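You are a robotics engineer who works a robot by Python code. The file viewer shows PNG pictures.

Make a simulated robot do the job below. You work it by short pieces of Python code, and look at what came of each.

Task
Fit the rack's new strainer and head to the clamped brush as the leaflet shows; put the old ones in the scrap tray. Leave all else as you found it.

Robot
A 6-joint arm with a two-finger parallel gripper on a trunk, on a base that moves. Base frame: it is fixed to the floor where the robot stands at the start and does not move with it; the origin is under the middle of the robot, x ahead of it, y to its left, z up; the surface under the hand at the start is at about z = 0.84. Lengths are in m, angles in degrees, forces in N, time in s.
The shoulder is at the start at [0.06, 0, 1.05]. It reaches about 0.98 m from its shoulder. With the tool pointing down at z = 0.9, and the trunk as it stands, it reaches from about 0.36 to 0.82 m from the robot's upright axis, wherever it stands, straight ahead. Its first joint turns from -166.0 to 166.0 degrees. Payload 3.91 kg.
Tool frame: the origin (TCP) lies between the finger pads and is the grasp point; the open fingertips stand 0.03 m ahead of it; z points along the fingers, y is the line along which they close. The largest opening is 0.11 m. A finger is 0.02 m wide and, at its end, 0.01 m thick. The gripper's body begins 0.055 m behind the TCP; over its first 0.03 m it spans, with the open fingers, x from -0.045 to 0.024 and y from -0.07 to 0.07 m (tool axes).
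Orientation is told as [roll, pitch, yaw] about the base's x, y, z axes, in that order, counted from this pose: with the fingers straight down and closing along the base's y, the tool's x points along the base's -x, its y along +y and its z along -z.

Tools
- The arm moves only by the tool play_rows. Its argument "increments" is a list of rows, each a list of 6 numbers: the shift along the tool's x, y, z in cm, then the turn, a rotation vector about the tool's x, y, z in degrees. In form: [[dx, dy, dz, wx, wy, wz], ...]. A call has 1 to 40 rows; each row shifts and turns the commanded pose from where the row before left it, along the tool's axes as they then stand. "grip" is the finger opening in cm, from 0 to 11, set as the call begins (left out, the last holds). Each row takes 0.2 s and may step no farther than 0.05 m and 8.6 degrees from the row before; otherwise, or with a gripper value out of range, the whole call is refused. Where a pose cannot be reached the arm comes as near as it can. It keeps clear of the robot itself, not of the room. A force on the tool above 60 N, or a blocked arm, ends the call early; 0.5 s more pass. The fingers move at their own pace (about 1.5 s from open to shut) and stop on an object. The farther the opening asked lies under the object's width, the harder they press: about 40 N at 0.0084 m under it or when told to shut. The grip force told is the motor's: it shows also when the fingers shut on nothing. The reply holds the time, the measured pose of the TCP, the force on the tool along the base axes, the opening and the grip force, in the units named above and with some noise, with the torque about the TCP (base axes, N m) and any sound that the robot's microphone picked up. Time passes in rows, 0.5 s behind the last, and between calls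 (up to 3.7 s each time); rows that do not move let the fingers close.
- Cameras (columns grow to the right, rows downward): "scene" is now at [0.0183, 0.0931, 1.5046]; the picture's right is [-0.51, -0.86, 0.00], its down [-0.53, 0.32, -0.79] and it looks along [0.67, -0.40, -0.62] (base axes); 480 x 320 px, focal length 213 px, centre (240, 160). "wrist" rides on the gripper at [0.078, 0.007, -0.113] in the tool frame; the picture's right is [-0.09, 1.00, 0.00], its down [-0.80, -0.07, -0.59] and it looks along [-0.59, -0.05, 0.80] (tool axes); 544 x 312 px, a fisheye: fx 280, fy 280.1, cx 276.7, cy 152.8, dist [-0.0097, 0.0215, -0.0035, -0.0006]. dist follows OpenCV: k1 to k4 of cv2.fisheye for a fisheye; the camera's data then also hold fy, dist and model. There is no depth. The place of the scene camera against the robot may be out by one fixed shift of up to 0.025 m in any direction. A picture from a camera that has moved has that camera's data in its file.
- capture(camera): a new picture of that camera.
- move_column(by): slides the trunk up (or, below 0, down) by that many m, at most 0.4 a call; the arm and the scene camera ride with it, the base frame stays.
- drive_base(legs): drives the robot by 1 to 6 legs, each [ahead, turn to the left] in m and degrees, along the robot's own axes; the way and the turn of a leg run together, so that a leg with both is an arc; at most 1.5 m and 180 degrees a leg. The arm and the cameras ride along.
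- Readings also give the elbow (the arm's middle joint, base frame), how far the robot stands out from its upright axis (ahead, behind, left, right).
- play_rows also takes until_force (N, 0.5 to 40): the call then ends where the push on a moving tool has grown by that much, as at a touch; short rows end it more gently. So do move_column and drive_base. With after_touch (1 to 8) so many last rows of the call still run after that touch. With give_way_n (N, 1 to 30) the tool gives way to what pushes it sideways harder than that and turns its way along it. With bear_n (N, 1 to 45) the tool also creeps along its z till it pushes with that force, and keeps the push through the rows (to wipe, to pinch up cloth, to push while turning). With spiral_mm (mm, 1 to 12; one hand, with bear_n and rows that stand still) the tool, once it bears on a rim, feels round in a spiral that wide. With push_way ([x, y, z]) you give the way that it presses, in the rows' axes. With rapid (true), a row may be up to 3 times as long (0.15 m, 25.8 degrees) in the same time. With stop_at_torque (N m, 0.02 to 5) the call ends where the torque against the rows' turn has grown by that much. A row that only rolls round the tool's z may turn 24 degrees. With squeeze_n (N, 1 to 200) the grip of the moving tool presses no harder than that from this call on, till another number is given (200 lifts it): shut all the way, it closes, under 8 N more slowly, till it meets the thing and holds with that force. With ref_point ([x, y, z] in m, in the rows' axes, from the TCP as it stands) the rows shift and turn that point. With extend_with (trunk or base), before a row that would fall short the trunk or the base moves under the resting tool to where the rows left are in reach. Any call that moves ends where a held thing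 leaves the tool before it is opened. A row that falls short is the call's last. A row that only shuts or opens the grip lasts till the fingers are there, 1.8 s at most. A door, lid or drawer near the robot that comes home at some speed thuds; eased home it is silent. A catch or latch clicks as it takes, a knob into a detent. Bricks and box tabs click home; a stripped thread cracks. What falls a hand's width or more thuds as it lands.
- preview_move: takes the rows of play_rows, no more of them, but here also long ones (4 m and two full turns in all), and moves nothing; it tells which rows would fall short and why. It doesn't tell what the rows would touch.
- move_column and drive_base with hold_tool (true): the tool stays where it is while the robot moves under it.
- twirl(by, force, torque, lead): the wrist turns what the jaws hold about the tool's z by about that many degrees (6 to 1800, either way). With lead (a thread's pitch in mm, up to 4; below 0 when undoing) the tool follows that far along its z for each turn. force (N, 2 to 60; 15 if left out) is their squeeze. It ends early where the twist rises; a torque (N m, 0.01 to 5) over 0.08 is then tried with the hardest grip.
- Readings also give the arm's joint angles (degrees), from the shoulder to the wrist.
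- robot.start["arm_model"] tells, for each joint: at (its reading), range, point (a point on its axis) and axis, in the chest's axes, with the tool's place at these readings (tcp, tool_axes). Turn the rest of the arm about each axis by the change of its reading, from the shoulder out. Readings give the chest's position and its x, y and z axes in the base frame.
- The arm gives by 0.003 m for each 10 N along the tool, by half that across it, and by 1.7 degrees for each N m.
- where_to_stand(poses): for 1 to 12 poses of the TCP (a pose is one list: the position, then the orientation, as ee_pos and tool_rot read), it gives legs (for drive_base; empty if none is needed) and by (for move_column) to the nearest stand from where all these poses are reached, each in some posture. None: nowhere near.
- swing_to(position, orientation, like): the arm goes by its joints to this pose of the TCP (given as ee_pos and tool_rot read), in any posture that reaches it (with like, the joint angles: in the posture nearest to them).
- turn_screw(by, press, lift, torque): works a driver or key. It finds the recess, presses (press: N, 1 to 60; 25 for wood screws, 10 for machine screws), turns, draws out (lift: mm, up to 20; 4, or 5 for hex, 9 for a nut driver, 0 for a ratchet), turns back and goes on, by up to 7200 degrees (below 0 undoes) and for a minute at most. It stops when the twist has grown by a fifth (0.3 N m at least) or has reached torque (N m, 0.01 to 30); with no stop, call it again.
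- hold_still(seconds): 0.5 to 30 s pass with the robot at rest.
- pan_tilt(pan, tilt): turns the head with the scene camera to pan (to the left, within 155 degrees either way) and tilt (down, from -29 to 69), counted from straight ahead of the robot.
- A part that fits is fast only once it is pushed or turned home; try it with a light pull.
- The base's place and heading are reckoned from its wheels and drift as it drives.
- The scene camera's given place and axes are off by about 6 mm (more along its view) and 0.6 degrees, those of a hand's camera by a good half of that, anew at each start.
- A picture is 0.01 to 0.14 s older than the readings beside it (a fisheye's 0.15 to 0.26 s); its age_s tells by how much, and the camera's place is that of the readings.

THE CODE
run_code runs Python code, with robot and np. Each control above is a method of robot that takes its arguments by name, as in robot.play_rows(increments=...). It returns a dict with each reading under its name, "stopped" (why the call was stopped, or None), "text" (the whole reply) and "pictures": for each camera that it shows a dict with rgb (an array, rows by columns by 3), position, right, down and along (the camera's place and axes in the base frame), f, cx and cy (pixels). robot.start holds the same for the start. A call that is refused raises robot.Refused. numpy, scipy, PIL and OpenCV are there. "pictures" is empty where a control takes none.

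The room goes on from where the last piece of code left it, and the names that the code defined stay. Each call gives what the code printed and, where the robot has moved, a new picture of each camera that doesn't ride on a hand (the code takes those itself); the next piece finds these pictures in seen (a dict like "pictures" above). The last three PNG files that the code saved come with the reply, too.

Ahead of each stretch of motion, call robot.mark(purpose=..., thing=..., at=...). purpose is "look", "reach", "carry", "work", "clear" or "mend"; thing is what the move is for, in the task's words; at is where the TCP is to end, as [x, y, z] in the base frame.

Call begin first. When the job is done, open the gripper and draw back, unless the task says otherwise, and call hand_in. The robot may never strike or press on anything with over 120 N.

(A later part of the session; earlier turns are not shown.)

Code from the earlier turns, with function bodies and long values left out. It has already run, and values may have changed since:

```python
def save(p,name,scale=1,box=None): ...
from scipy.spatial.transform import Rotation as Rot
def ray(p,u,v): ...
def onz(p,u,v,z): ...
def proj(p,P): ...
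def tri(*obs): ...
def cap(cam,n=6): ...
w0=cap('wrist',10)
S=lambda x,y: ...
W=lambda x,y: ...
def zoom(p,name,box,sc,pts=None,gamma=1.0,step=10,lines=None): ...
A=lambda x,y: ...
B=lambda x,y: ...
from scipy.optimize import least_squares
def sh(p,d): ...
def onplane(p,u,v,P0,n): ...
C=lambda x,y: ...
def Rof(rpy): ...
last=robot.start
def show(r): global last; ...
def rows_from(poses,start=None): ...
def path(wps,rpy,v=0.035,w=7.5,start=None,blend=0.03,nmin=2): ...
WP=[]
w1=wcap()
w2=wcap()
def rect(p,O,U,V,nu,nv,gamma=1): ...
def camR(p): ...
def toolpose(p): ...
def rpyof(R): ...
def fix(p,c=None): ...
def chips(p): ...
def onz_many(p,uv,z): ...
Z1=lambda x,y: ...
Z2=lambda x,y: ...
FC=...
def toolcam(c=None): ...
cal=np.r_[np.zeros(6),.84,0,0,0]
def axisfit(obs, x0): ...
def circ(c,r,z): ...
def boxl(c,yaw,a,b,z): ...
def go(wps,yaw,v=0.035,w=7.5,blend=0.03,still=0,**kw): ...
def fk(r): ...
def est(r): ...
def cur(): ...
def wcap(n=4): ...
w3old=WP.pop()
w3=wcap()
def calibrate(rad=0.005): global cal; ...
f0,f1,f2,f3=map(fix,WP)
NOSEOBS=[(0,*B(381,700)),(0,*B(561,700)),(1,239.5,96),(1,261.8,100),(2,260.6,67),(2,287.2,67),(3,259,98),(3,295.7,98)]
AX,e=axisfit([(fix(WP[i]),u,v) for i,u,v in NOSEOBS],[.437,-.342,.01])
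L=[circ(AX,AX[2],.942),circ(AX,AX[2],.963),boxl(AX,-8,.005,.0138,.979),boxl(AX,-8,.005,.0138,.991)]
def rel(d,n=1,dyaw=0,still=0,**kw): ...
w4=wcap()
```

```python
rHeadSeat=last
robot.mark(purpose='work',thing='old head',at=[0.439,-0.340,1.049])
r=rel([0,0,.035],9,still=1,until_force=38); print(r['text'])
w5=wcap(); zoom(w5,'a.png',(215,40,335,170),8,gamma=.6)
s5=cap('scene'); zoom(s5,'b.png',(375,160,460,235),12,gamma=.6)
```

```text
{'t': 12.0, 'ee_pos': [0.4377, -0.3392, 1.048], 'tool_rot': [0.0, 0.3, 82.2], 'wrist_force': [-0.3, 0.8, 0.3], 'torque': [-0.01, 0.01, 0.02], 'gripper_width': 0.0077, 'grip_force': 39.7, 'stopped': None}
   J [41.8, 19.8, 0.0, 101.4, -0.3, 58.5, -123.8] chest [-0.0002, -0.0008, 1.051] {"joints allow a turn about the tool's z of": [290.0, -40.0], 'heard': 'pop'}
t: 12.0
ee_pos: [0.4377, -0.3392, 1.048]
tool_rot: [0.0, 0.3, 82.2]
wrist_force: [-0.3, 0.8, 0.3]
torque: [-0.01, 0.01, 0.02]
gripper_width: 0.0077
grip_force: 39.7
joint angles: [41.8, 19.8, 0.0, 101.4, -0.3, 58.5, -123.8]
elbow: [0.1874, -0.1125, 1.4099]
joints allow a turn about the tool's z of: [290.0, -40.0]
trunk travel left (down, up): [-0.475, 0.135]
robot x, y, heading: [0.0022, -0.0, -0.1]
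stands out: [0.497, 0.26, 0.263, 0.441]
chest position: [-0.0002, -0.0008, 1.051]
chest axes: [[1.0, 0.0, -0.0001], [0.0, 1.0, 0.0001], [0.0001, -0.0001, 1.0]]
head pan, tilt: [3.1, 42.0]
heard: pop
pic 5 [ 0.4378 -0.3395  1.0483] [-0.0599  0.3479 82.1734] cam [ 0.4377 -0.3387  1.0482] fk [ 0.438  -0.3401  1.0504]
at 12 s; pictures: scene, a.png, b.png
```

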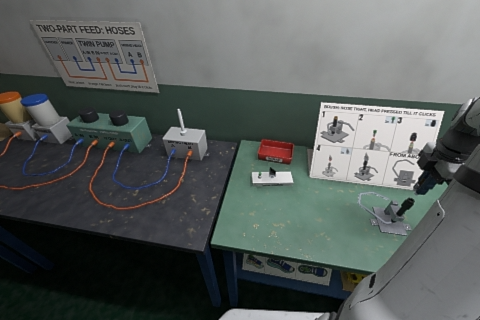

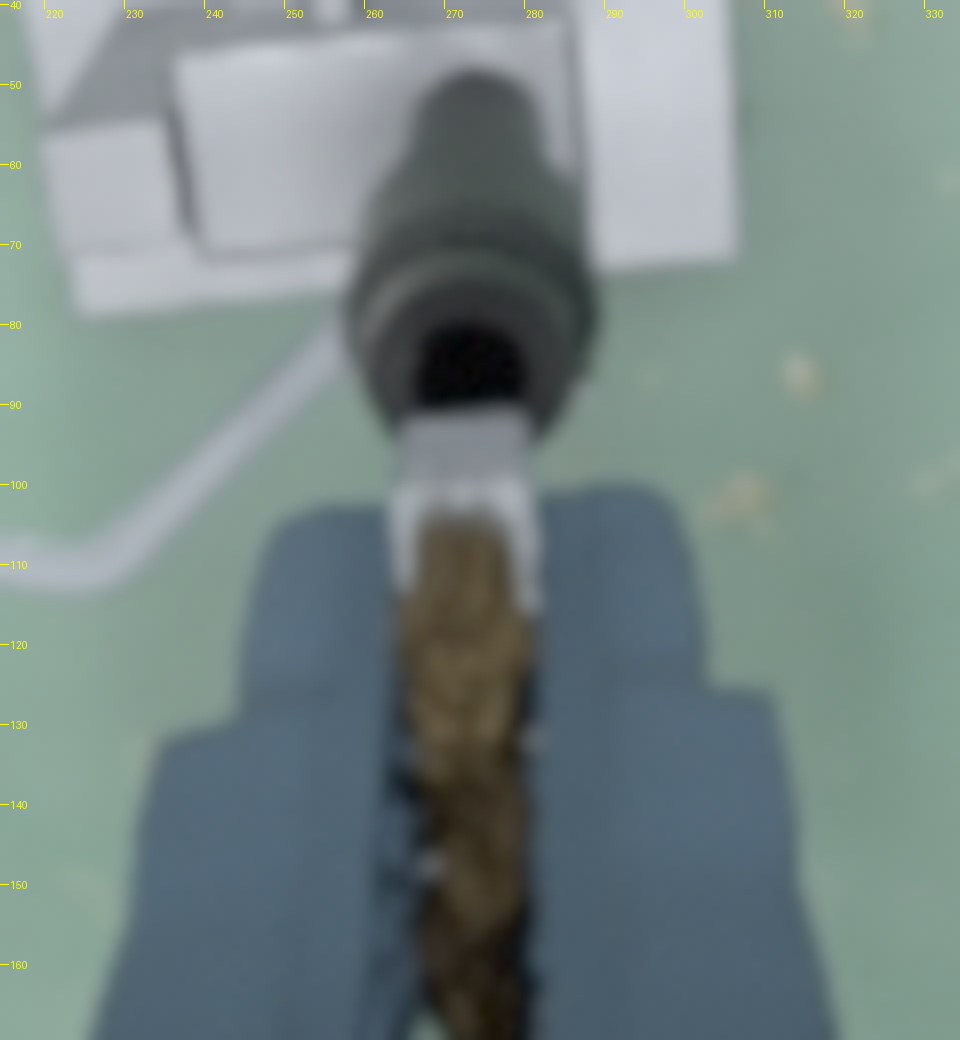

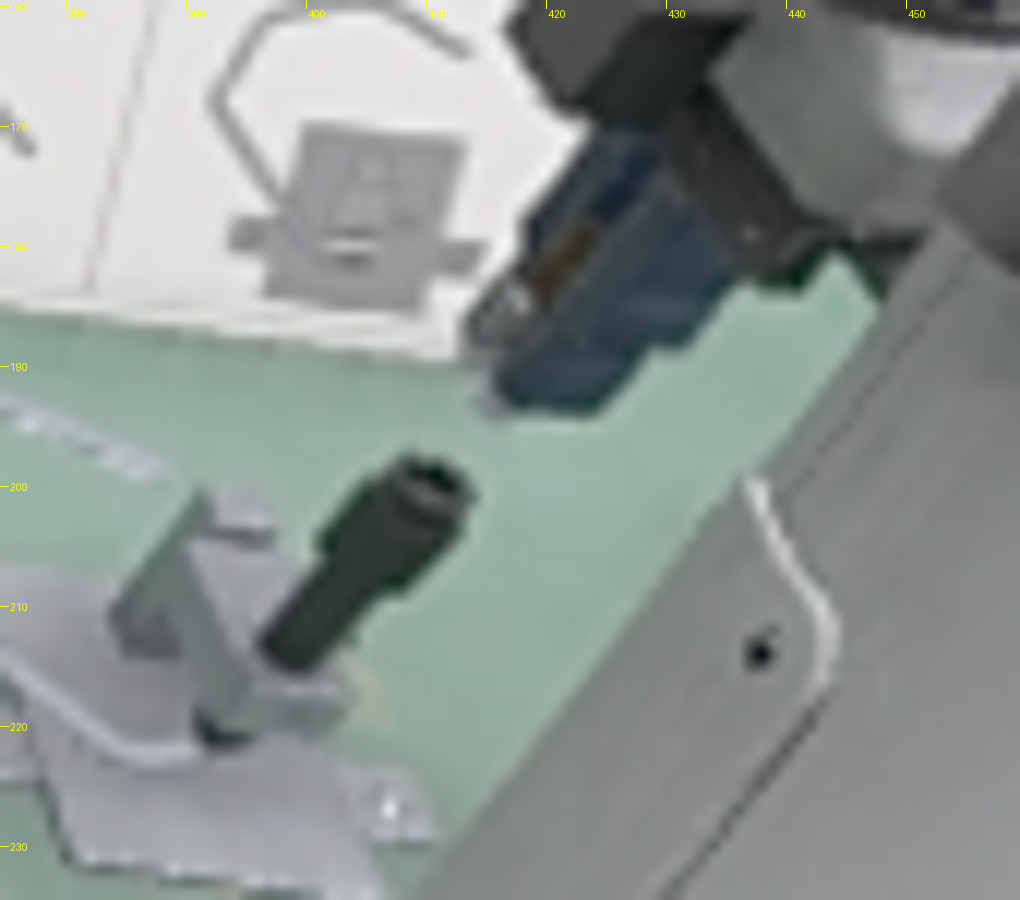

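```python
def vcam(t,yaw):
    q=dict(w0); q['tcp']=np.array(t,float); q['R']=Rof([0,0,yaw]); return fix(q)
pts=[[.634,.11,.865],[.6416,.062,.88],[.79,.03,.84],[.655,.015,.855]]
for t,y in [([.53,-.06,1.01],45),([.56,-.02,1.01],30),([.58,0,1.0],20),([.6,.01,1.0],20),([.62,.02,1.0],30),([.55,-.02,1.0],20)]:
    print(t,y,proj(vcam(t,y),pts).round().tolist())
print(robot.preview_move(increments=rows_from([(np.array(p),Rof([0,0,y])) for p,y in[([.58,0,1.0],20),([.775,.035,.99],-10),([.775,.035,.89],-10),([.79,.035,.89],-10),([.79,.035,.97],-10)]],cur()))['text'])
```

```text
[0.53, -0.06, 1.01] 45 [[324.0, 198.0], [294.0, 194.0], [215.0, 216.0], [258.0, 168.0]]
[0.56, -0.02, 1.01] 30 [[349.0, 159.0], [312.0, 158.0], [242.0, 205.0], [269.0, 139.0]]
[0.58, 0, 1.0] 20 [[361.0, 134.0], [320.0, 138.0], [259.0, 202.0], [271.0, 126.0]]
[0.6, 0.01, 1.0] 20 [[360.0, 117.0], [317.0, 119.0], [255.0, 191.0], [267.0, 108.0]]
[0.62, 0.02, 1.0] 30 [[350.0, 110.0], [307.0, 104.0], [228.0, 174.0], [256.0, 86.0]]
[0.55, -0.02, 1.0] 20 [[366.0, 159.0], [327.0, 164.0], [267.0, 217.0], [282.0, 151.0]]
every row is in reach
at 12 s; pictures: scene
```

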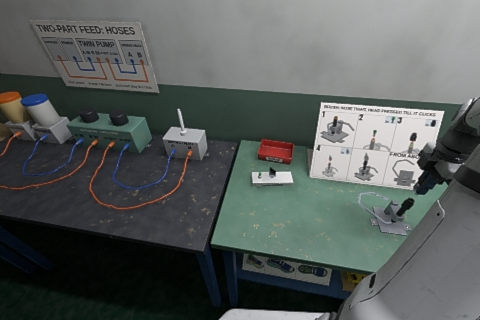

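```python
robot.mark(purpose='carry',thing='old head to the scrap tray',at=[0.78,0.035,0.895])
go([[0.572,-0.002,1.0]],18,v=0.042,still=2)
w6=wcap(); save(w6,'a.png',2); zoom(w6,'b.png',(300,100,400,180),11,gamma=.7)
go([[0.685,0.02,0.99]],5,v=0.04,still=2)
w7=wcap(); save(w7,'c.png',2)
```

```text
{'t': 14.7, 'ee_pos': [0.5736, -0.0025, 1.0002], 'tool_rot': [0.1, 0.2, 18.0], 'wrist_force': [-0.5, -0.3, 0.9], 'torque': [-0.01, -0.01, 0.01], 'gripper_width': 0.0077, 'grip_force': 40.1, 'stopped': None}
   J [0.4, 24.1, 0.0, 103.2, 0.2, 52.9, -18.5] chest [-0.0002, -0.0008, 1.051] {'mean force': [0.57, 0.41, -0.21], "joints allow a turn about the tool's z of": [190.0, -150.0]}
pic 6 [ 0.5741 -0.003   1.    ] [ 0.1677  0.1674 17.9876] cam [ 0.5756 -0.0022  0.9996] fk [ 0.574  -0.0039  1.0017]
{'t': 16.3, 'ee_pos': [0.6856, 0.0225, 0.9895], 'tool_rot': [0.1, -0.1, 5.1], 'wrist_force': [-0.1, -0.3, -0.7], 'torque': [-0.03, 0.02, 0.01], 'gripper_width': 0.0077, 'grip_force': 39.5, 'stopped': None}
   J [-2.0, 39.2, 0.0, 78.9, 0.1, 61.8, -3.0] chest [-0.0001, -0.0007, 1.051] {'mean force': [0.61, 0.04, -0.09], "joints allow a turn about the tool's z of": [170.0, -170.0]}
pic 7 [0.6861 0.0221 0.9897] [ 0.0878 -0.0993  5.0117] cam [0.6874 0.0227 0.9903] fk [0.686  0.0214 0.9913]
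at 16 s; pictures: scene, a.png, b.png, c.png
```

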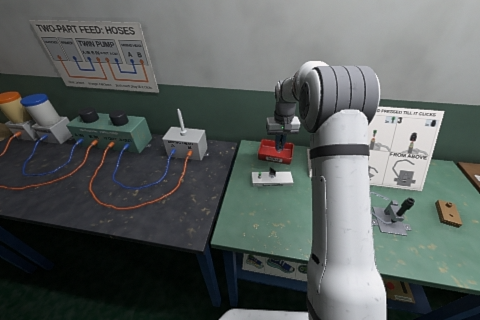

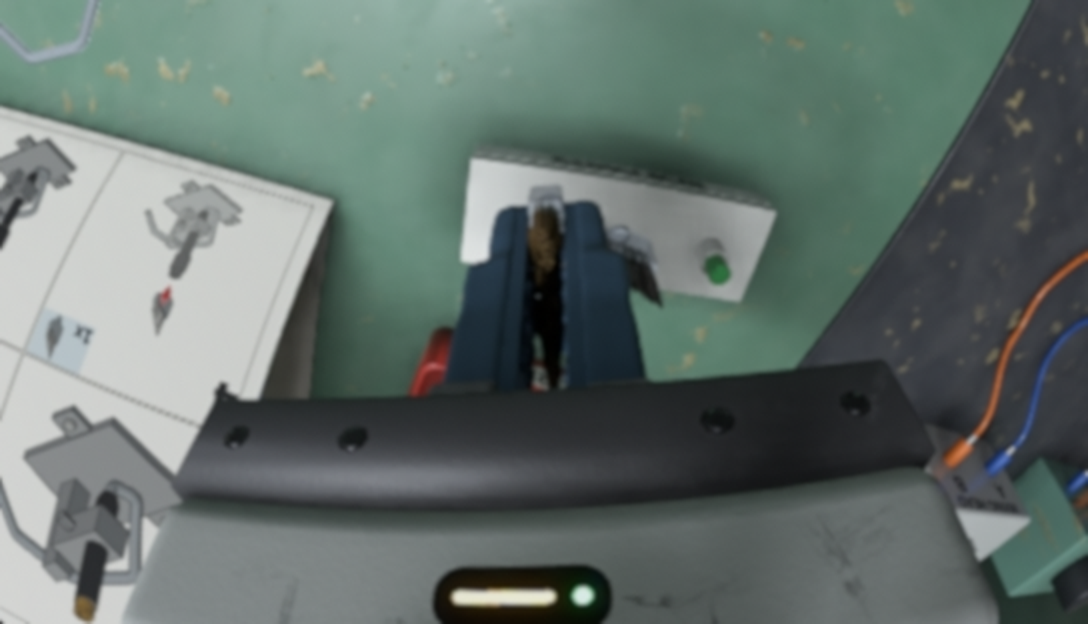

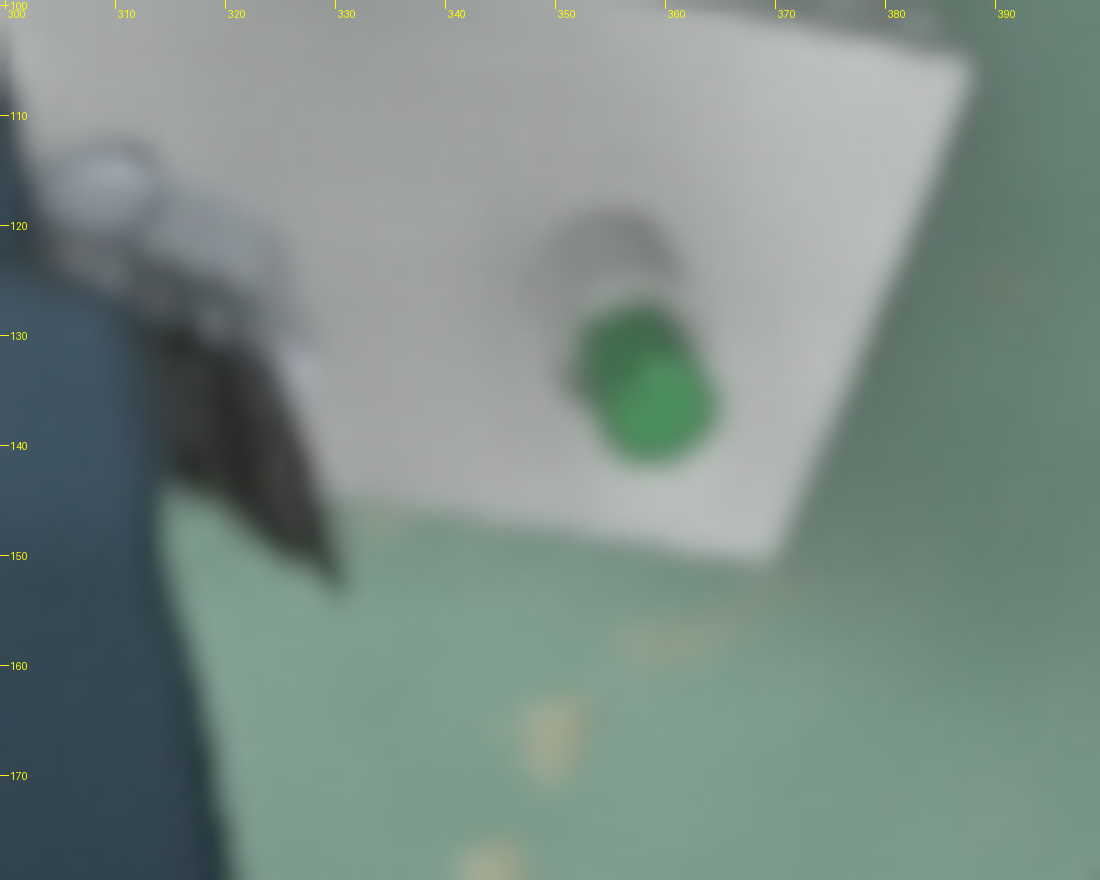

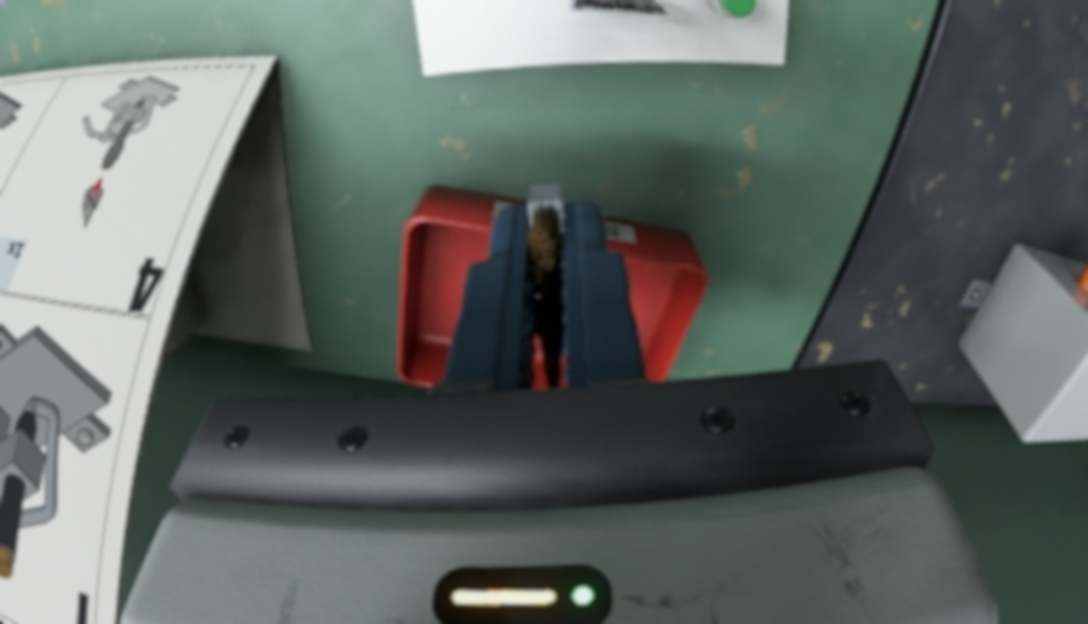

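```python
calibrate()
f0,f6,f7=fix(w0),fix(w6),fix(w7); H=lambda x,y:(x/2-.5,y/2-.5)
for k,a,z in [('botFR',(430,184),.84),('botFL',(690,234),.84),('rimFR',(402,218),.873),('rimFL',(711,270),.873),('rimBR',(398,385),.873),('leaf',(277,57),.84),('leafback',(312,350),.84),('backedge',(360,379),.84)]:
    print(k,onz(f7,*H(*a),z))
print('rackBL',tri((f6,369.5,151.3),(f7,*H(785,65))))
print('rackBR',tri((f6,*H(461,261)),(f7,*H(424,76))))
print('rackFL',tri((f6,388.3,105),(f0,*W(1267,420))))
print('strtop',tri((f6,359.5,136.5),(f7,*H(740,1))))
print('headtip',tri((f6,330.7,154),(f7,*H(665,12))))
s7=cap('scene'); zoom(s7,'a.png',(385,185,470,240),13,gamma=.7)
zoom(w7,'b.png',(270,0,400,40),9,gamma=.7)
```

```text
n 126 cal mm/mrad [  0.9    1.37   1.72   5.2   -6.76   1.41 838.17  -0.06   0.83  -0.32] sd [0.38 0.23 1.02 1.23 1.49 1.06 1.14 0.1  0.14 0.94] med px 0.09219787076323982 max off [0.8367 0.666  1.2315 0.8138 0.5018 7.0883]
botFR [ 0.7233 -0.0411  0.84  ]
botFL [0.7535 0.0969 0.84  ]
rimFR [ 0.7255 -0.0485  0.873 ]
rimFL [0.7553 0.1013 0.873 ]
rimBR [ 0.8357 -0.07    0.873 ]
leaf [ 0.648  -0.1136  0.84  ]
leafback [ 0.8384 -0.1391  0.84  ]
backedge [ 0.8641 -0.1102  0.84  ]
rackBL (array([0.6522, 0.1258, 0.8618]), [0.00020185859775701326, 0.00020185859775693075])
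rackBR (array([ 0.6614, -0.0337,  0.8595]), [6.71441390456067e-05, 6.714413904565535e-05])
rackFL (array([0.5935, 0.1248, 0.8564]), [0.00040478209218886913, 0.00040478209218883617])
strtop (array([0.6237, 0.0946, 0.8839]), [5.082026800257627e-05, 5.082026800258457e-05])
headtip (array([0.6267, 0.0583, 0.9201]), [9.196972811939275e-05, 9.196972811947651e-05])
at 16 s; pictures: a.png, b.png
```

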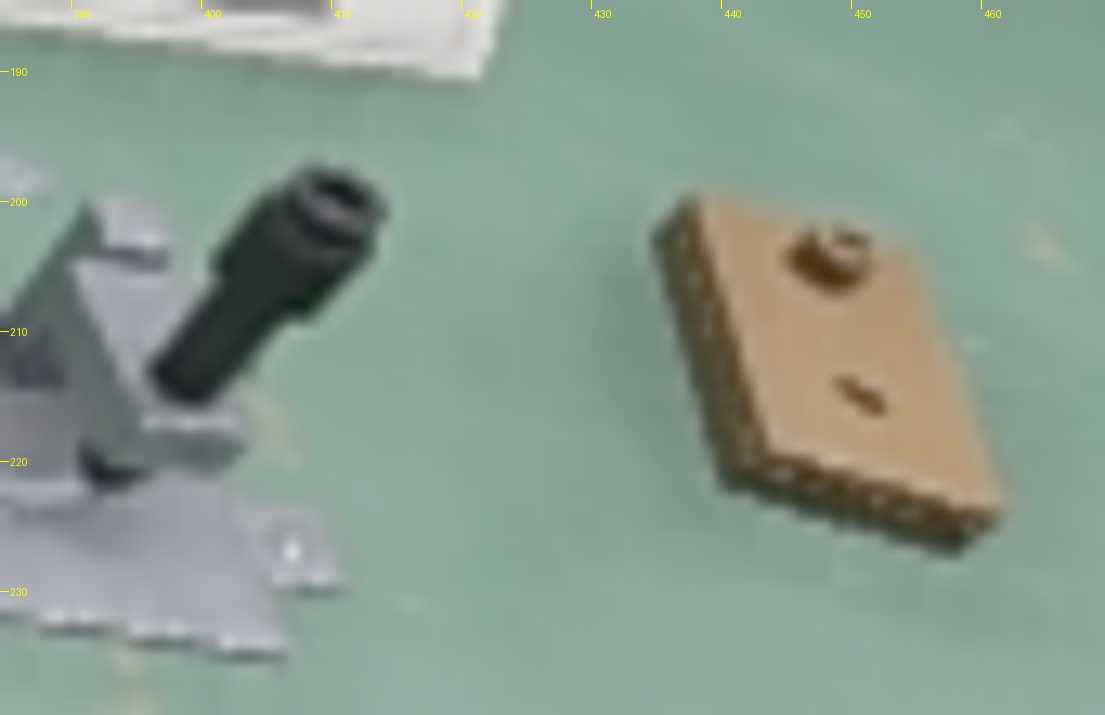

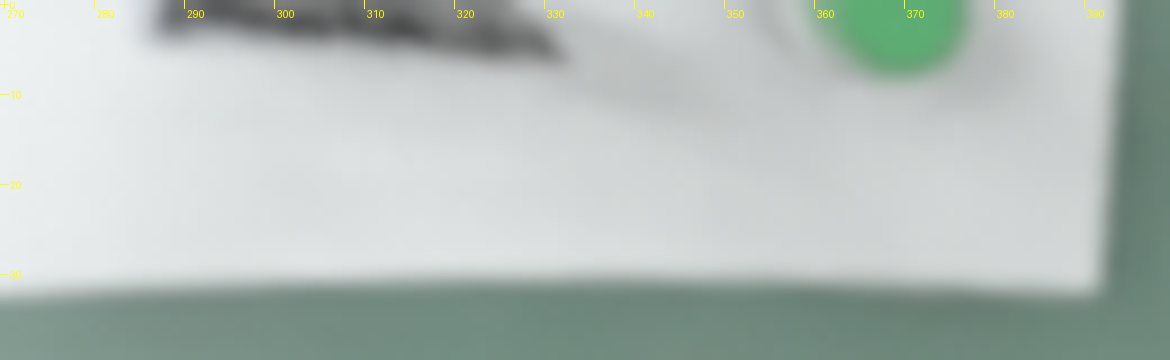

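```python
robot.mark(purpose='carry',thing='old head to the scrap tray',at=[0.782,0.018,0.892])
go([[0.782,0.018,0.975],[0.782,0.018,0.907]],-8,v=0.035,blend=0.04)
rel([0,0,-.022],7,until_force=2.5)
p=cap('wrist'); save(p,'a.png',2)
```

```text
{'t': 18.0, 'ee_pos': [0.7803, 0.0172, 0.9106], 'tool_rot': [0.1, 0.1, -7.9], 'wrist_force': [0.7, -0.2, 0.4], 'torque': [0.02, 0.01, 0.02], 'gripper_width': 0.0077, 'grip_force': 39.9, 'stopped': None}
   J [-1.3, 59.6, 0.0, 52.5, 0.1, 67.9, 9.2] chest [-0.0001, -0.0007, 1.051] {"joints allow a turn about the tool's z of": [160.0, -180.0]}
{'t': 20.2, 'ee_pos': [0.7818, 0.0173, 0.8899], 'tool_rot': [0.1, 0.1, -7.8], 'wrist_force': [-0.2, -0.8, 1.5], 'torque': [-0.01, 0.02, -0.01], 'gripper_width': 0.0077, 'grip_force': 39.7, 'stopped': "stopped in row 7: the force on the tool changed by as much as was asked; the commanded pose now lies on the row's line, as far along as the tool got"}
   J [-1.3, 61.2, 0.0, 52.8, 0.1, 66.2, 9.2] chest [-0.0002, -0.0007, 1.051] {"joints allow a turn about the tool's z of": [160.0, -180.0], 'stopped in row 7': "the force on the tool changed by as much as was asked; the commanded pose now lies on the row's line, as far along as the tool got"}
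at 20 s; pictures: scene, a.png
```

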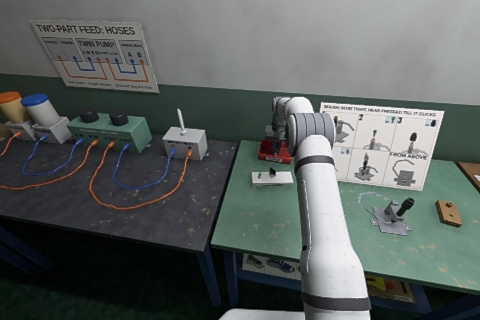

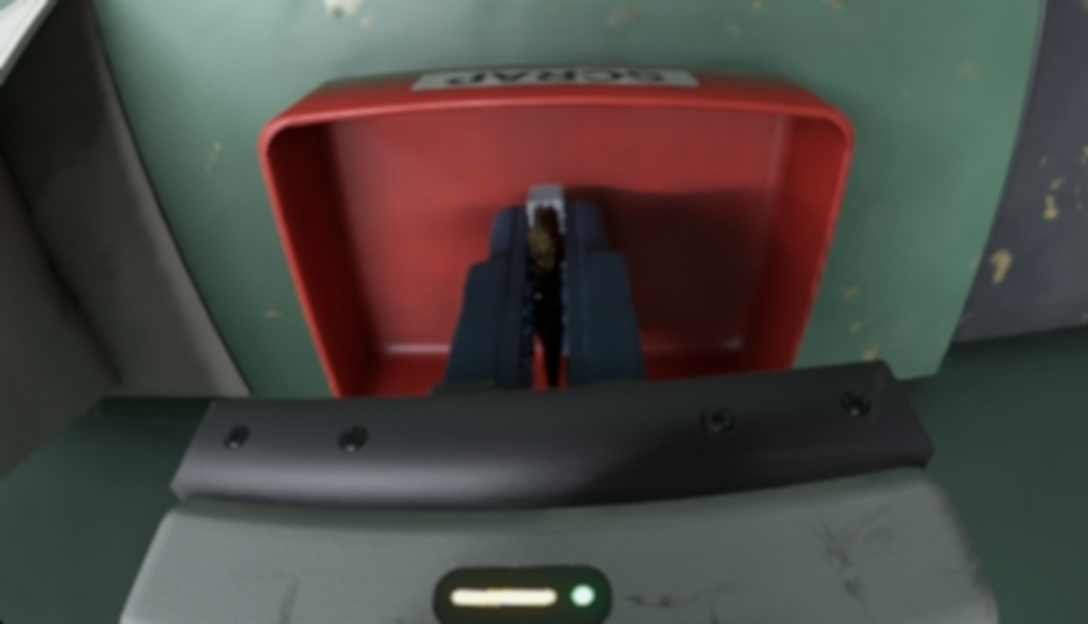

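```python
def go(wps,yaw,v=0.035,w=7.5,blend=0.03,still=0,pre=0,**kw):
    rpy=[0,0,yaw] if np.isscalar(yaw) else yaw
    return show(robot.play_rows(increments=[[0]*6]*pre+path(wps,rpy,v,w,start=cur(),blend=blend)+[[0]*6]*still,**kw))
robot.mark(purpose='clear',thing='old head',at=[0.75,0.015,0.985])
go([[0.782,0.018,0.975],[0.745,0.015,0.985]],-12,pre=2,grip=4.2,still=1)
p=cap('wrist'); save(p,'a.png',2)
robot.mark(purpose='reach',thing='nose',at=[0.439,-0.341,0.976])
go([[0.62,0.0,0.985]],-22,v=.04,still=2)
w8=wcap(); save(w8,'b.png',2)
go([[0.4388,-0.3408,1.035]],-52,v=.042,still=2)
w9=wcap(); zoom(w9,'c.png',(215,30,335,160),8,gamma=.6)
```

```text
{'t': 22.7, 'ee_pos': [0.7457, 0.0145, 0.9845], 'tool_rot': [0.0, -0.3, -12.4], 'wrist_force': [0.1, 0.1, 0.8], 'torque': [0.01, -0.01, 0.01], 'gripper_width': 0.0419, 'grip_force': 0.2, 'stopped': None}
   J [-1.2, 48.5, 0.0, 62.2, 0.1, 69.0, 13.6] chest [0.0001, -0.0007, 1.051] {"joints allow a turn about the tool's z of": [150.0, -180.0]}
{'t': 24.4, 'ee_pos': [0.62, 0.0007, 0.9853], 'tool_rot': [0.1, -0.1, -21.7], 'wrist_force': [0.3, 0.8, 0.2], 'torque': [0.02, -0.02, 0.0], 'gripper_width': 0.0419, 'grip_force': 0.0, 'stopped': None}
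   J [-0.1, 30.7, 0.0, 94.8, 0.0, 54.4, 21.8] chest [-0.0002, -0.0007, 1.051] {'mean force': [-0.21, -0.03, 0.21], "joints allow a turn about the tool's z of": [150.0, -190.0]}
pic 8 [0.6198 0.0006 0.985 ] [  0.0591  -0.0934 -21.7   ] cam [0.6191 0.0015 0.9843] fk [0.6199 0.0002 0.9867]
{'t': 27.2, 'ee_pos': [0.436, -0.3415, 1.0342], 'tool_rot': [-0.3, 0.1, -52.4], 'wrist_force': [-0.2, 0.5, -0.9], 'torque': [-0.01, -0.01, 0.02], 'gripper_width': 0.0419, 'grip_force': 0.1, 'stopped': None}
   J [42.1, 21.1, 0.0, 102.0, -0.3, 57.2, 10.3] chest [-0.0002, -0.0006, 1.051] {'mean force': [-0.48, -0.24, 0.04], "joints allow a turn about the tool's z of": [160.0, -180.0]}
pic 9 [ 0.4364 -0.3418  1.034 ] [ -0.3032   0.1932 -52.3025] cam [ 0.4373 -0.3413  1.0342] fk [ 0.4365 -0.3423  1.0353]
at 27 s; pictures: scene, a.png, b.png, c.png
```

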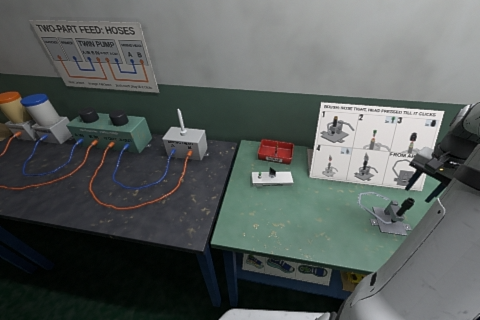

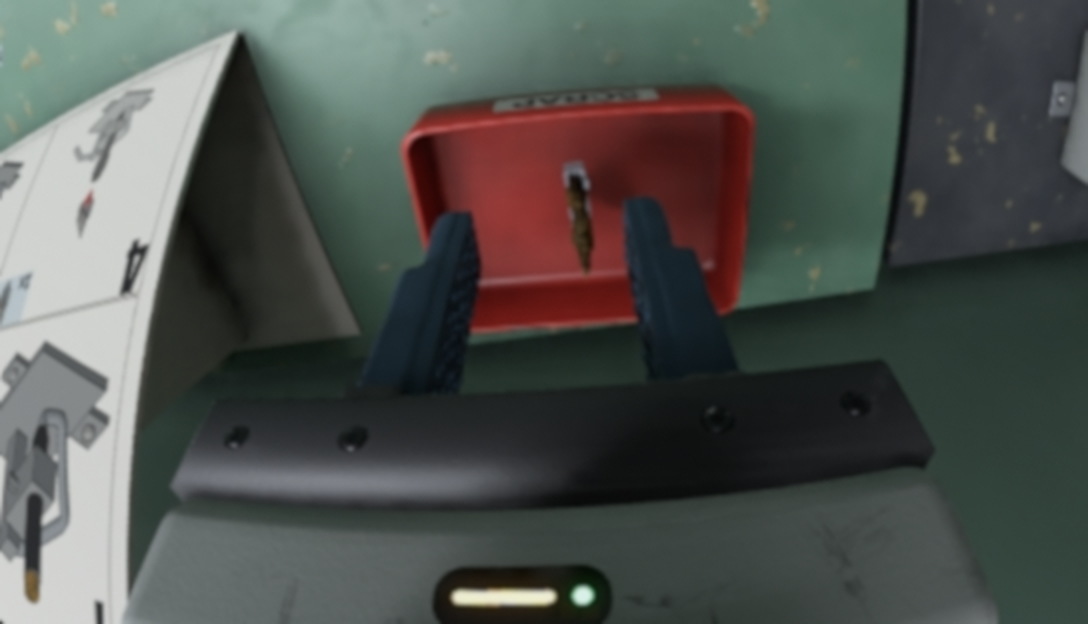

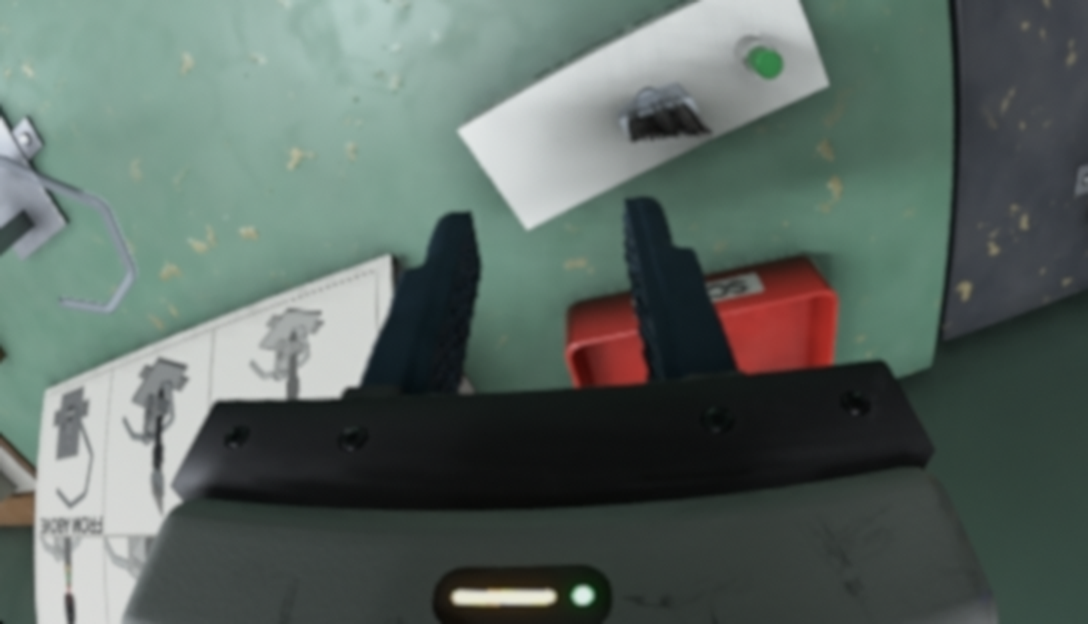

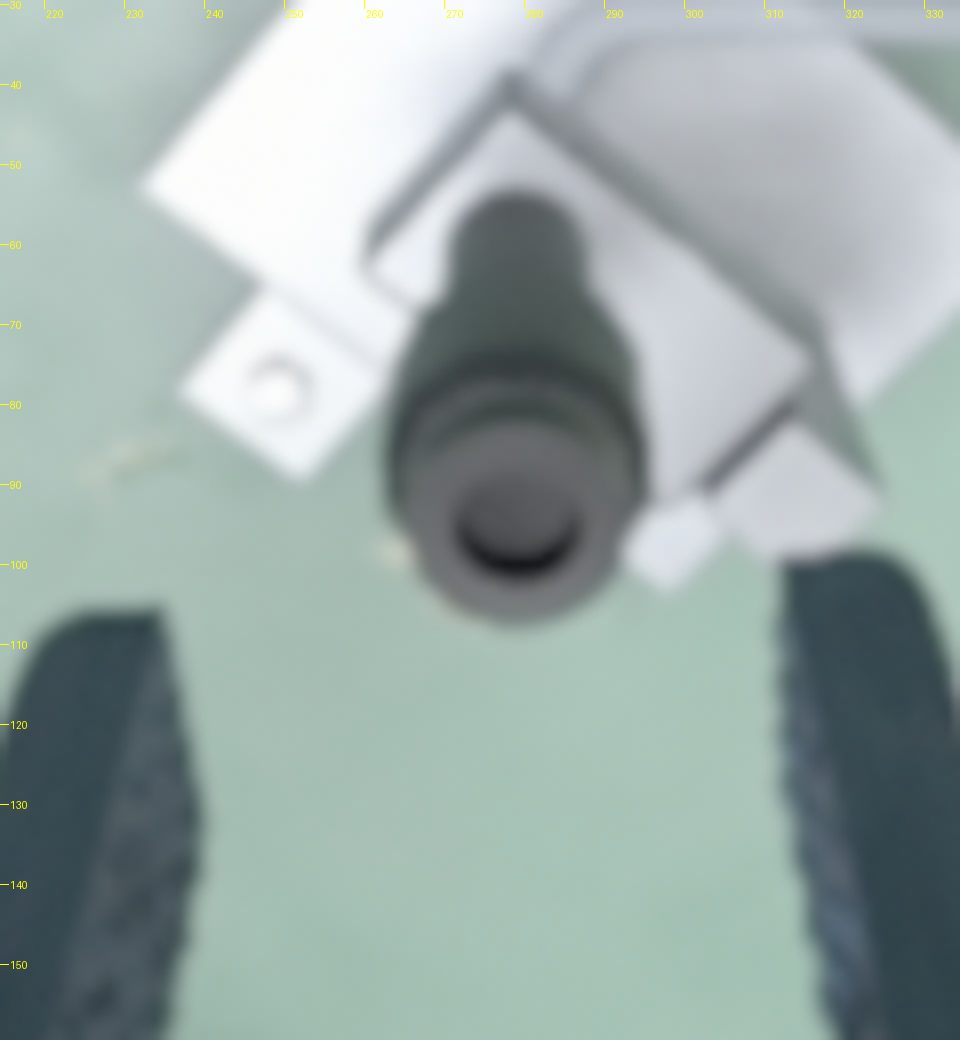

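```python
calibrate()
NOSEOBS+=[(9,262.4,88),(9,295.8,88),(5,257.5,78),(5,289.3,78)]
AX,e=axisfit([(fix(WP[i]),u,v) for i,u,v in NOSEOBS],[.437,-.342,.01]);print(AX,e)
f5,f9=fix(w5),fix(w9)
print('hole',tri((f5,273.4,86.5),(f9,279.2,94.6)))
print(w9['tcp'],w9['tcp0'],w4['tcp'],w4['tcp0'])
L=[circ(AX,.0115,.940),circ(AX,.0115,.962),circ(AX,.009,.975),circ(AX,.005,.975),circ(AX,.0075,.897)]
zoom(f9,'a.png',(245,40,315,120),12,gamma=.6,lines=L); zoom(f5,'b.png',(240,40,310,110),12,gamma=.6,lines=L); save(w9,'c.png',2)
```

```text
n 156 cal mm/mrad [  0.58   1.14   2.03   3.71  -6.31   1.28 837.81  -0.09   0.72  -0.39] sd [0.33 0.19 1.01 0.9  1.1  0.96 1.08 0.09 0.13 0.95] med px 0.10235973304894941 max off [1.0952 0.7843 1.1318 1.5233 1.0982 7.099 ]
[ 0.4388 -0.3403  0.0117] [-0.1131 -0.5875 -0.5885 -0.0066 -0.1899  0.3162  0.5184  0.175  -0.2422
  0.0197  0.4028  0.2955]
hole (array([ 0.4388, -0.3404,  0.9746]), [0.00022783790613117177, 0.00022783790613121235])
[ 0.4372 -0.3422  1.0334] [ 0.4364 -0.3418  1.034 ] [ 0.4389 -0.3403  1.0138] [ 0.4392 -0.3398  1.0137]
at 27 s; pictures: a.png, b.png, c.png
```

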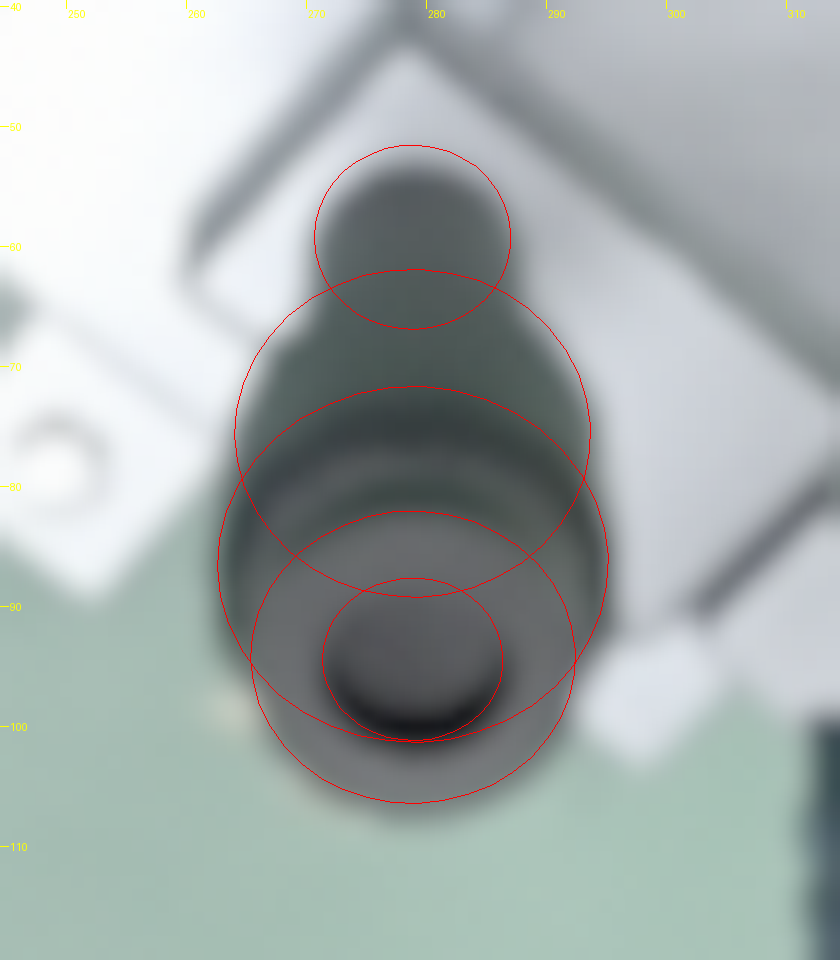

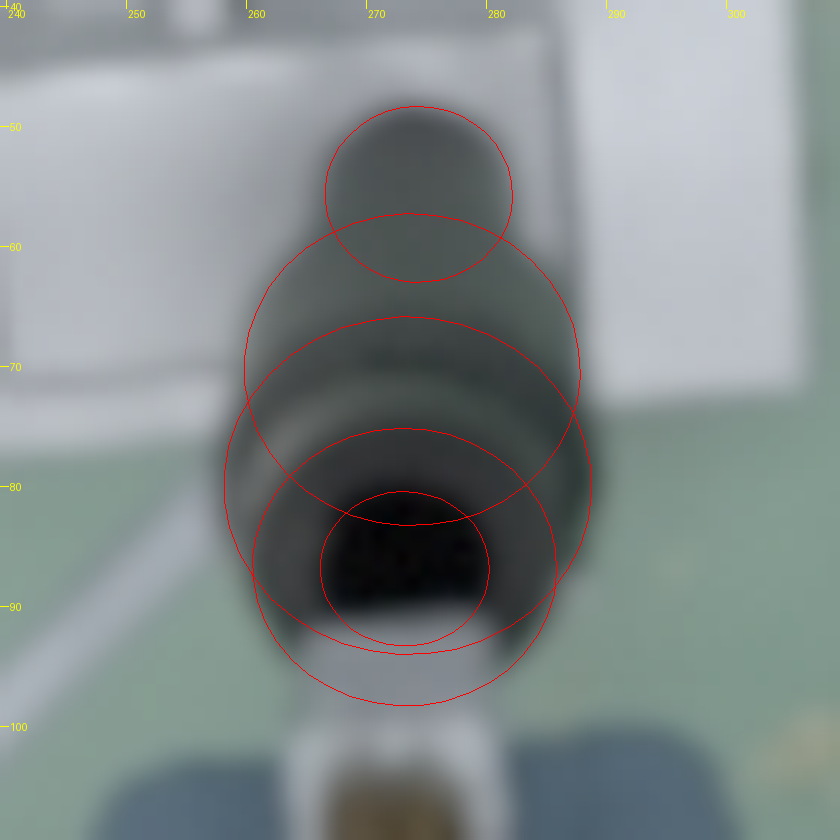

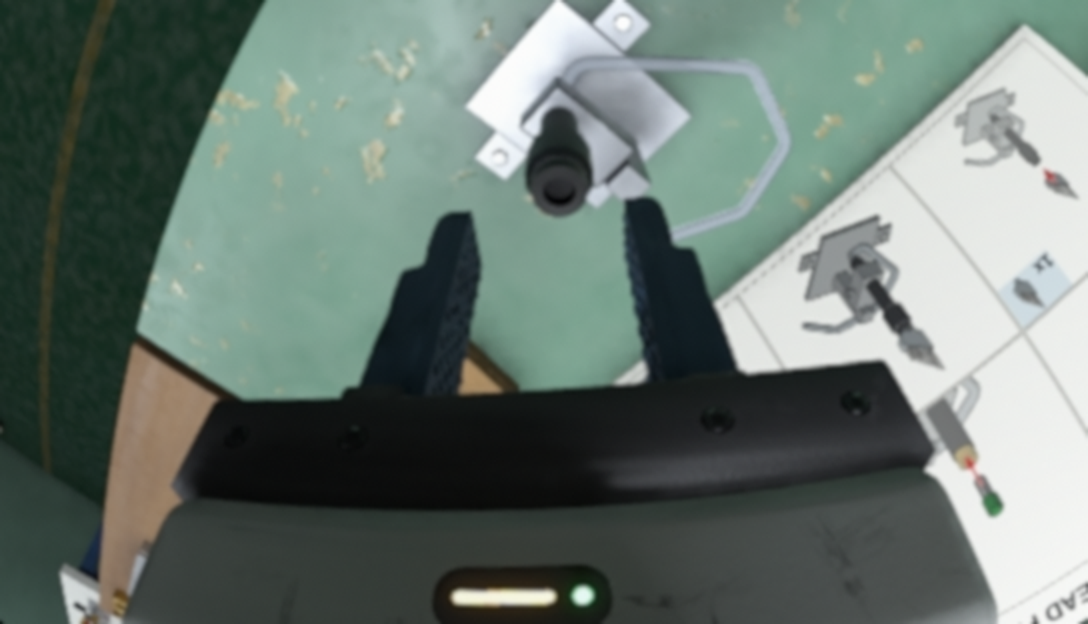

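```python
robot.mark(purpose='reach',thing='nose',at=[0.4386,-0.3403,0.975])
go([[0.4382,-0.3402,1.01],[0.4382,-0.3402,0.9755]],-52,v=.02,still=2,grip=3.3)
w10=wcap(); f10=fix(w10)
zoom(f10,'a.png',(225,75,325,185),9,gamma=.6,lines=L)
```

```text
{'t': 28.4, 'ee_pos': [0.4376, -0.3395, 0.9778], 'tool_rot': [0.0, -0.1, -51.8], 'wrist_force': [0.3, -0.1, -0.5], 'torque': [0.0, 0.0, 0.03], 'gripper_width': 0.0326, 'grip_force': 0.2, 'stopped': None}
   J [41.9, 25.1, 0.0, 105.8, 0.1, 49.1, 9.9] chest [-0.0003, -0.0007, 1.051] {'mean force': [0.31, 0.31, -0.19], "joints allow a turn about the tool's z of": [160.0, -180.0]}
pic 10 [ 0.438  -0.3396  0.9773] [  0.042   -0.0293 -51.8393] cam [ 0.4392 -0.3391  0.977 ] fk [ 0.4381 -0.3399  0.9787]
at 28 s; pictures: scene, a.png
```

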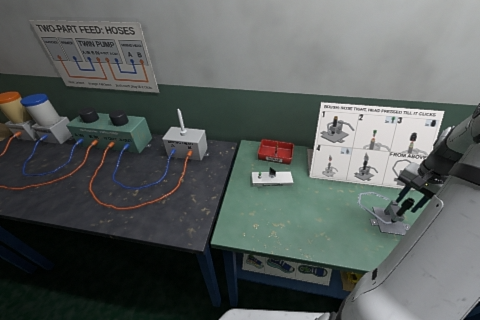

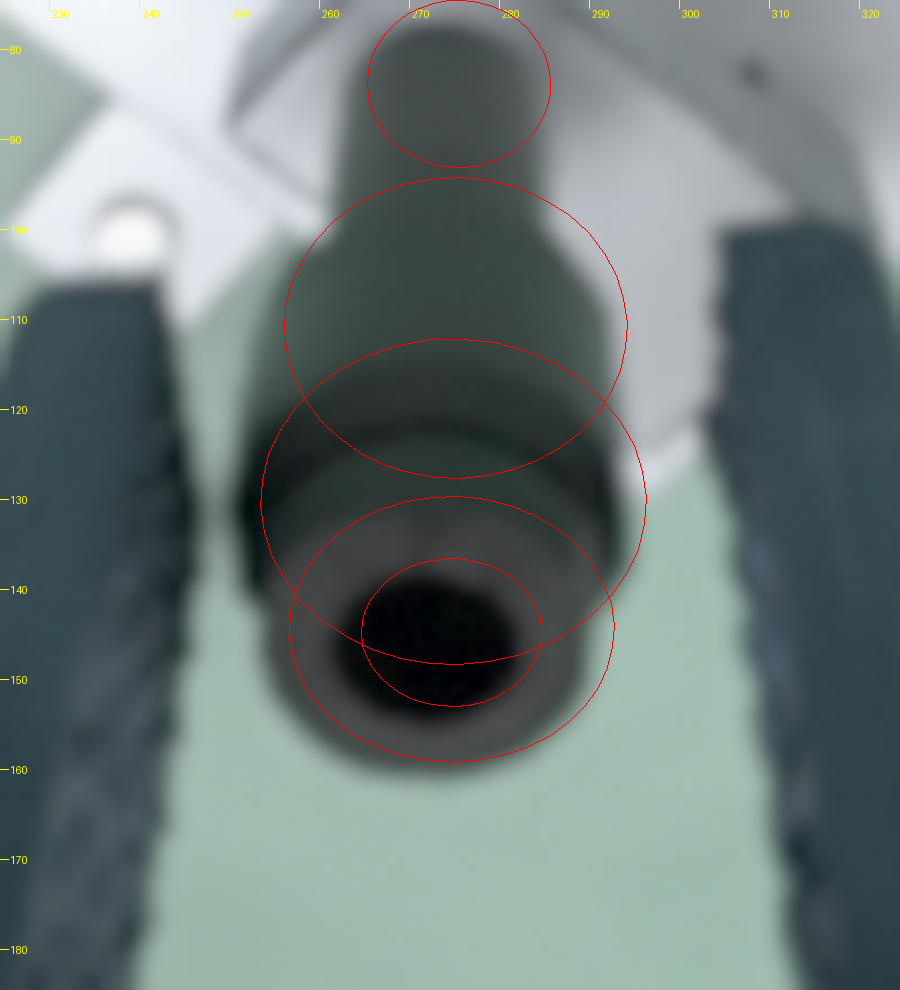

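```python
for p in WP[3:]: p['sig']=[.0008,.0008,.0006,.0015,.0015,.0015]
w0['sig']=WP[3]['sig']
calibrate()
f10=fix(w10); tc=toolcam()
print(w10['tcp'],rpyof(w10['R']))
HOLE=[(5,273.4,86.5),(9,279.2,94.6),(10,271.7,146.7)]
X,e=tri(*[(fix(WP[i]),u,v) for i,u,v in HOLE]); print(X,e)
NOSEOBS+=[(10,250.5,131),(10,294,131)]
AX,e=axisfit([(fix(WP[i]),u,v) for i,u,v in NOSEOBS],[.437,-.342,.01]);print(AX,e)
print(w10['R'].T@(X-w10['tcp']),onz(tc,271.7,146.7,w10['tcp'][2]-X[2]), 'head seat', w4['R'].T@(X-w4['tcp']))
```

```text
n 182 cal mm/mrad [  0.59   1.22   1.97   4.27  -6.08   1.57 837.99  -0.09   0.74  -0.38] sd [0.34 0.21 1.02 0.97 1.15 1.24 1.12 0.09 0.14 0.95] med px 0.09790272747285655 max off [1.2127 1.325  1.228  2.74   1.1177 7.2838]
[ 0.4391 -0.3395  0.9765] [  0.0655   0.0073 -51.7828]
[ 0.4386 -0.3408  0.9755] [0.0003634094153957579, 0.0004411187787885353, 0.00020506737367061644]
[ 0.4385 -0.3403  0.0117] [-0.3421 -0.3181 -0.4733 -0.0754 -0.076   0.3042  0.6133  0.2037 -0.3066
  0.0019  0.4627  0.3267  0.0371 -0.3581]
[-0.0007 -0.0012  0.001 ] [-0.0009 -0.0013  0.001 ] head seat [0.0001 0.0001 0.0383]
at 28 s; pictures: none, as the robot has not moved
```

```python
Z=[0]*6
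show(robot.play_rows(increments=[[-.07,-.13,.1,0,0,0],Z,Z,Z,Z],grip=0))
w11=wcap(); 
LT=[circ([0,0],.005,0.0),circ([0,0],.0115,0.012),circ([0,0],.0115,0.035)]
def tz(p,name,box,sc,lines=None,gamma=.6,pts=None):
    q=toolcam(); q['rgb']=p['rgb']; zoom(q,name,box,sc,gamma=gamma,lines=lines,pts=pts)
tz(w11,'a.png',(225,75,325,185),9,LT)
```

```text
{'t': 29.5, 'ee_pos': [0.4377, -0.3388, 0.9757], 'tool_rot': [-0.1, -0.1, -51.8], 'wrist_force': [-2.8, -0.7, 0.8], 'torque': [-0.01, 0.03, 0.0], 'gripper_width': 0.0237, 'grip_force': 40.2, 'stopped': None}
   J [41.9, 25.2, 0.0, 105.8, 0.0, 49.0, 9.9] chest [-0.0005, -0.0007, 1.051] {'mean force': [-2.64, -0.64, 1.01], "joints allow a turn about the tool's z of": [160.0, -180.0]}
pic 11 [ 0.4378 -0.3396  0.976 ] [ -0.0426  -0.0371 -51.8   ] cam [ 0.4379 -0.3397  0.9764] fk [ 0.4379 -0.3403  0.9778]
at 30 s; pictures: scene, a.png
```

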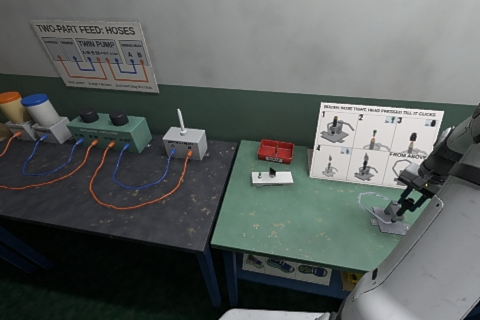

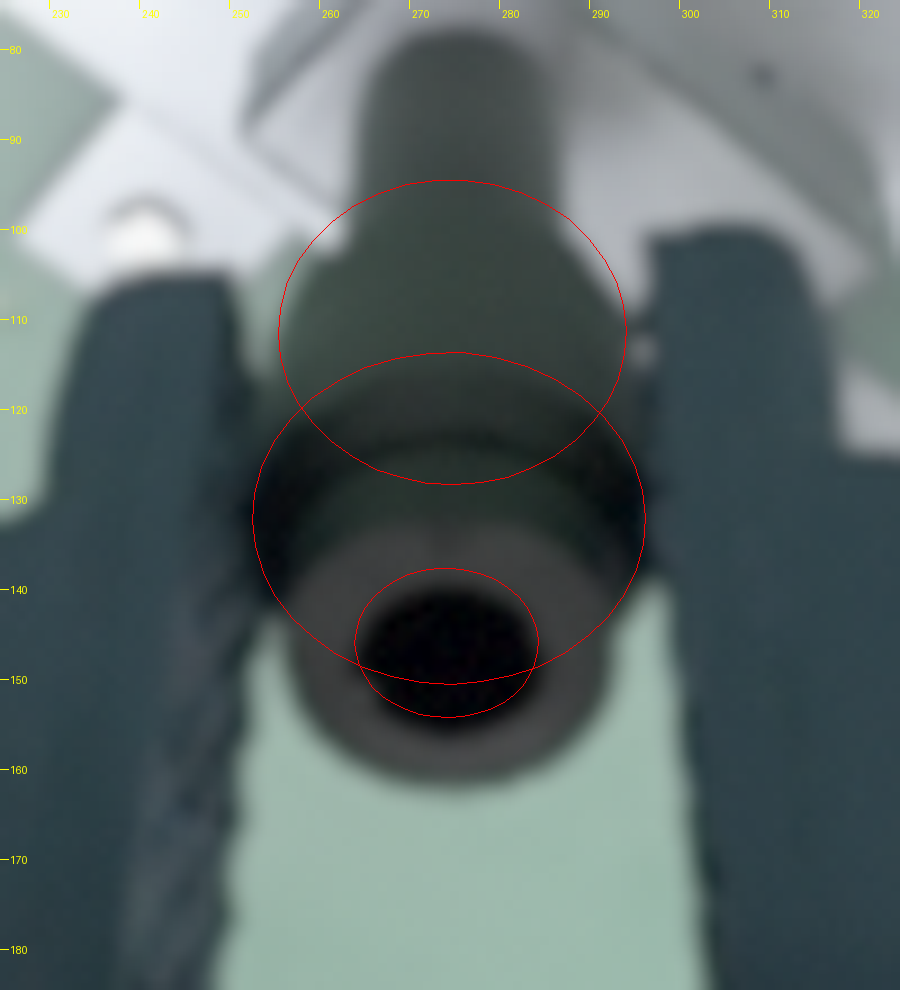

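```python
rNoseSeat=last
robot.mark(purpose='work',thing='nose',at=[0.438,-0.340,0.982])
r=show(robot.twirl(by=-1440,force=20,torque=1.2,lead=-1.5)); print(r['text'])
p=cap('wrist'); tz(p,'a.png',(225,75,325,185),9,LT)
```

```text
{'t': 75.6, 'ee_pos': [0.4396, -0.3395, 0.9856], 'tool_rot': [0.0, 0.0, 108.6], 'wrist_force': [0.6, -0.7, -0.1], 'torque': [-0.01, -0.02, 0.03], 'gripper_width': 0.0243, 'grip_force': 17.4, 'stopped': 'it has come off its thread and is still held'}
   J [42.0, 24.5, 0.0, 105.1, 0.1, 50.4, -150.6] chest [-0.0002, -0.0007, 1.051] {'fingers rolled': -1240.0, 'strokes': 8}
t: 75.6
ee_pos: [0.4396, -0.3395, 0.9856]
tool_rot: [0.0, 0.0, 108.6]
wrist_force: [0.6, -0.7, -0.1]
torque: [-0.01, -0.02, 0.03]
gripper_width: 0.0243
grip_force: 17.4
joint angles: [42.0, 24.5, 0.0, 105.1, 0.1, 50.4, -150.6]
elbow: [0.2104, -0.1334, 1.3972]
trunk travel left (down, up): [-0.475, 0.135]
robot x, y, heading: [0.0022, -0.0, -0.1]
stands out: [0.5, 0.26, 0.263, 0.442]
chest position: [-0.0002, -0.0007, 1.051]
chest axes: [[1.0, 0.0, -0.0001], [0.0, 1.0, 0.0], [0.0001, 0.0, 1.0]]
head pan, tilt: [3.1, 42.0]
fingers rolled: -1240.0
strokes: 8
stopped: it has come off its thread and is still held
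at 76 s; pictures: scene, a.png
```

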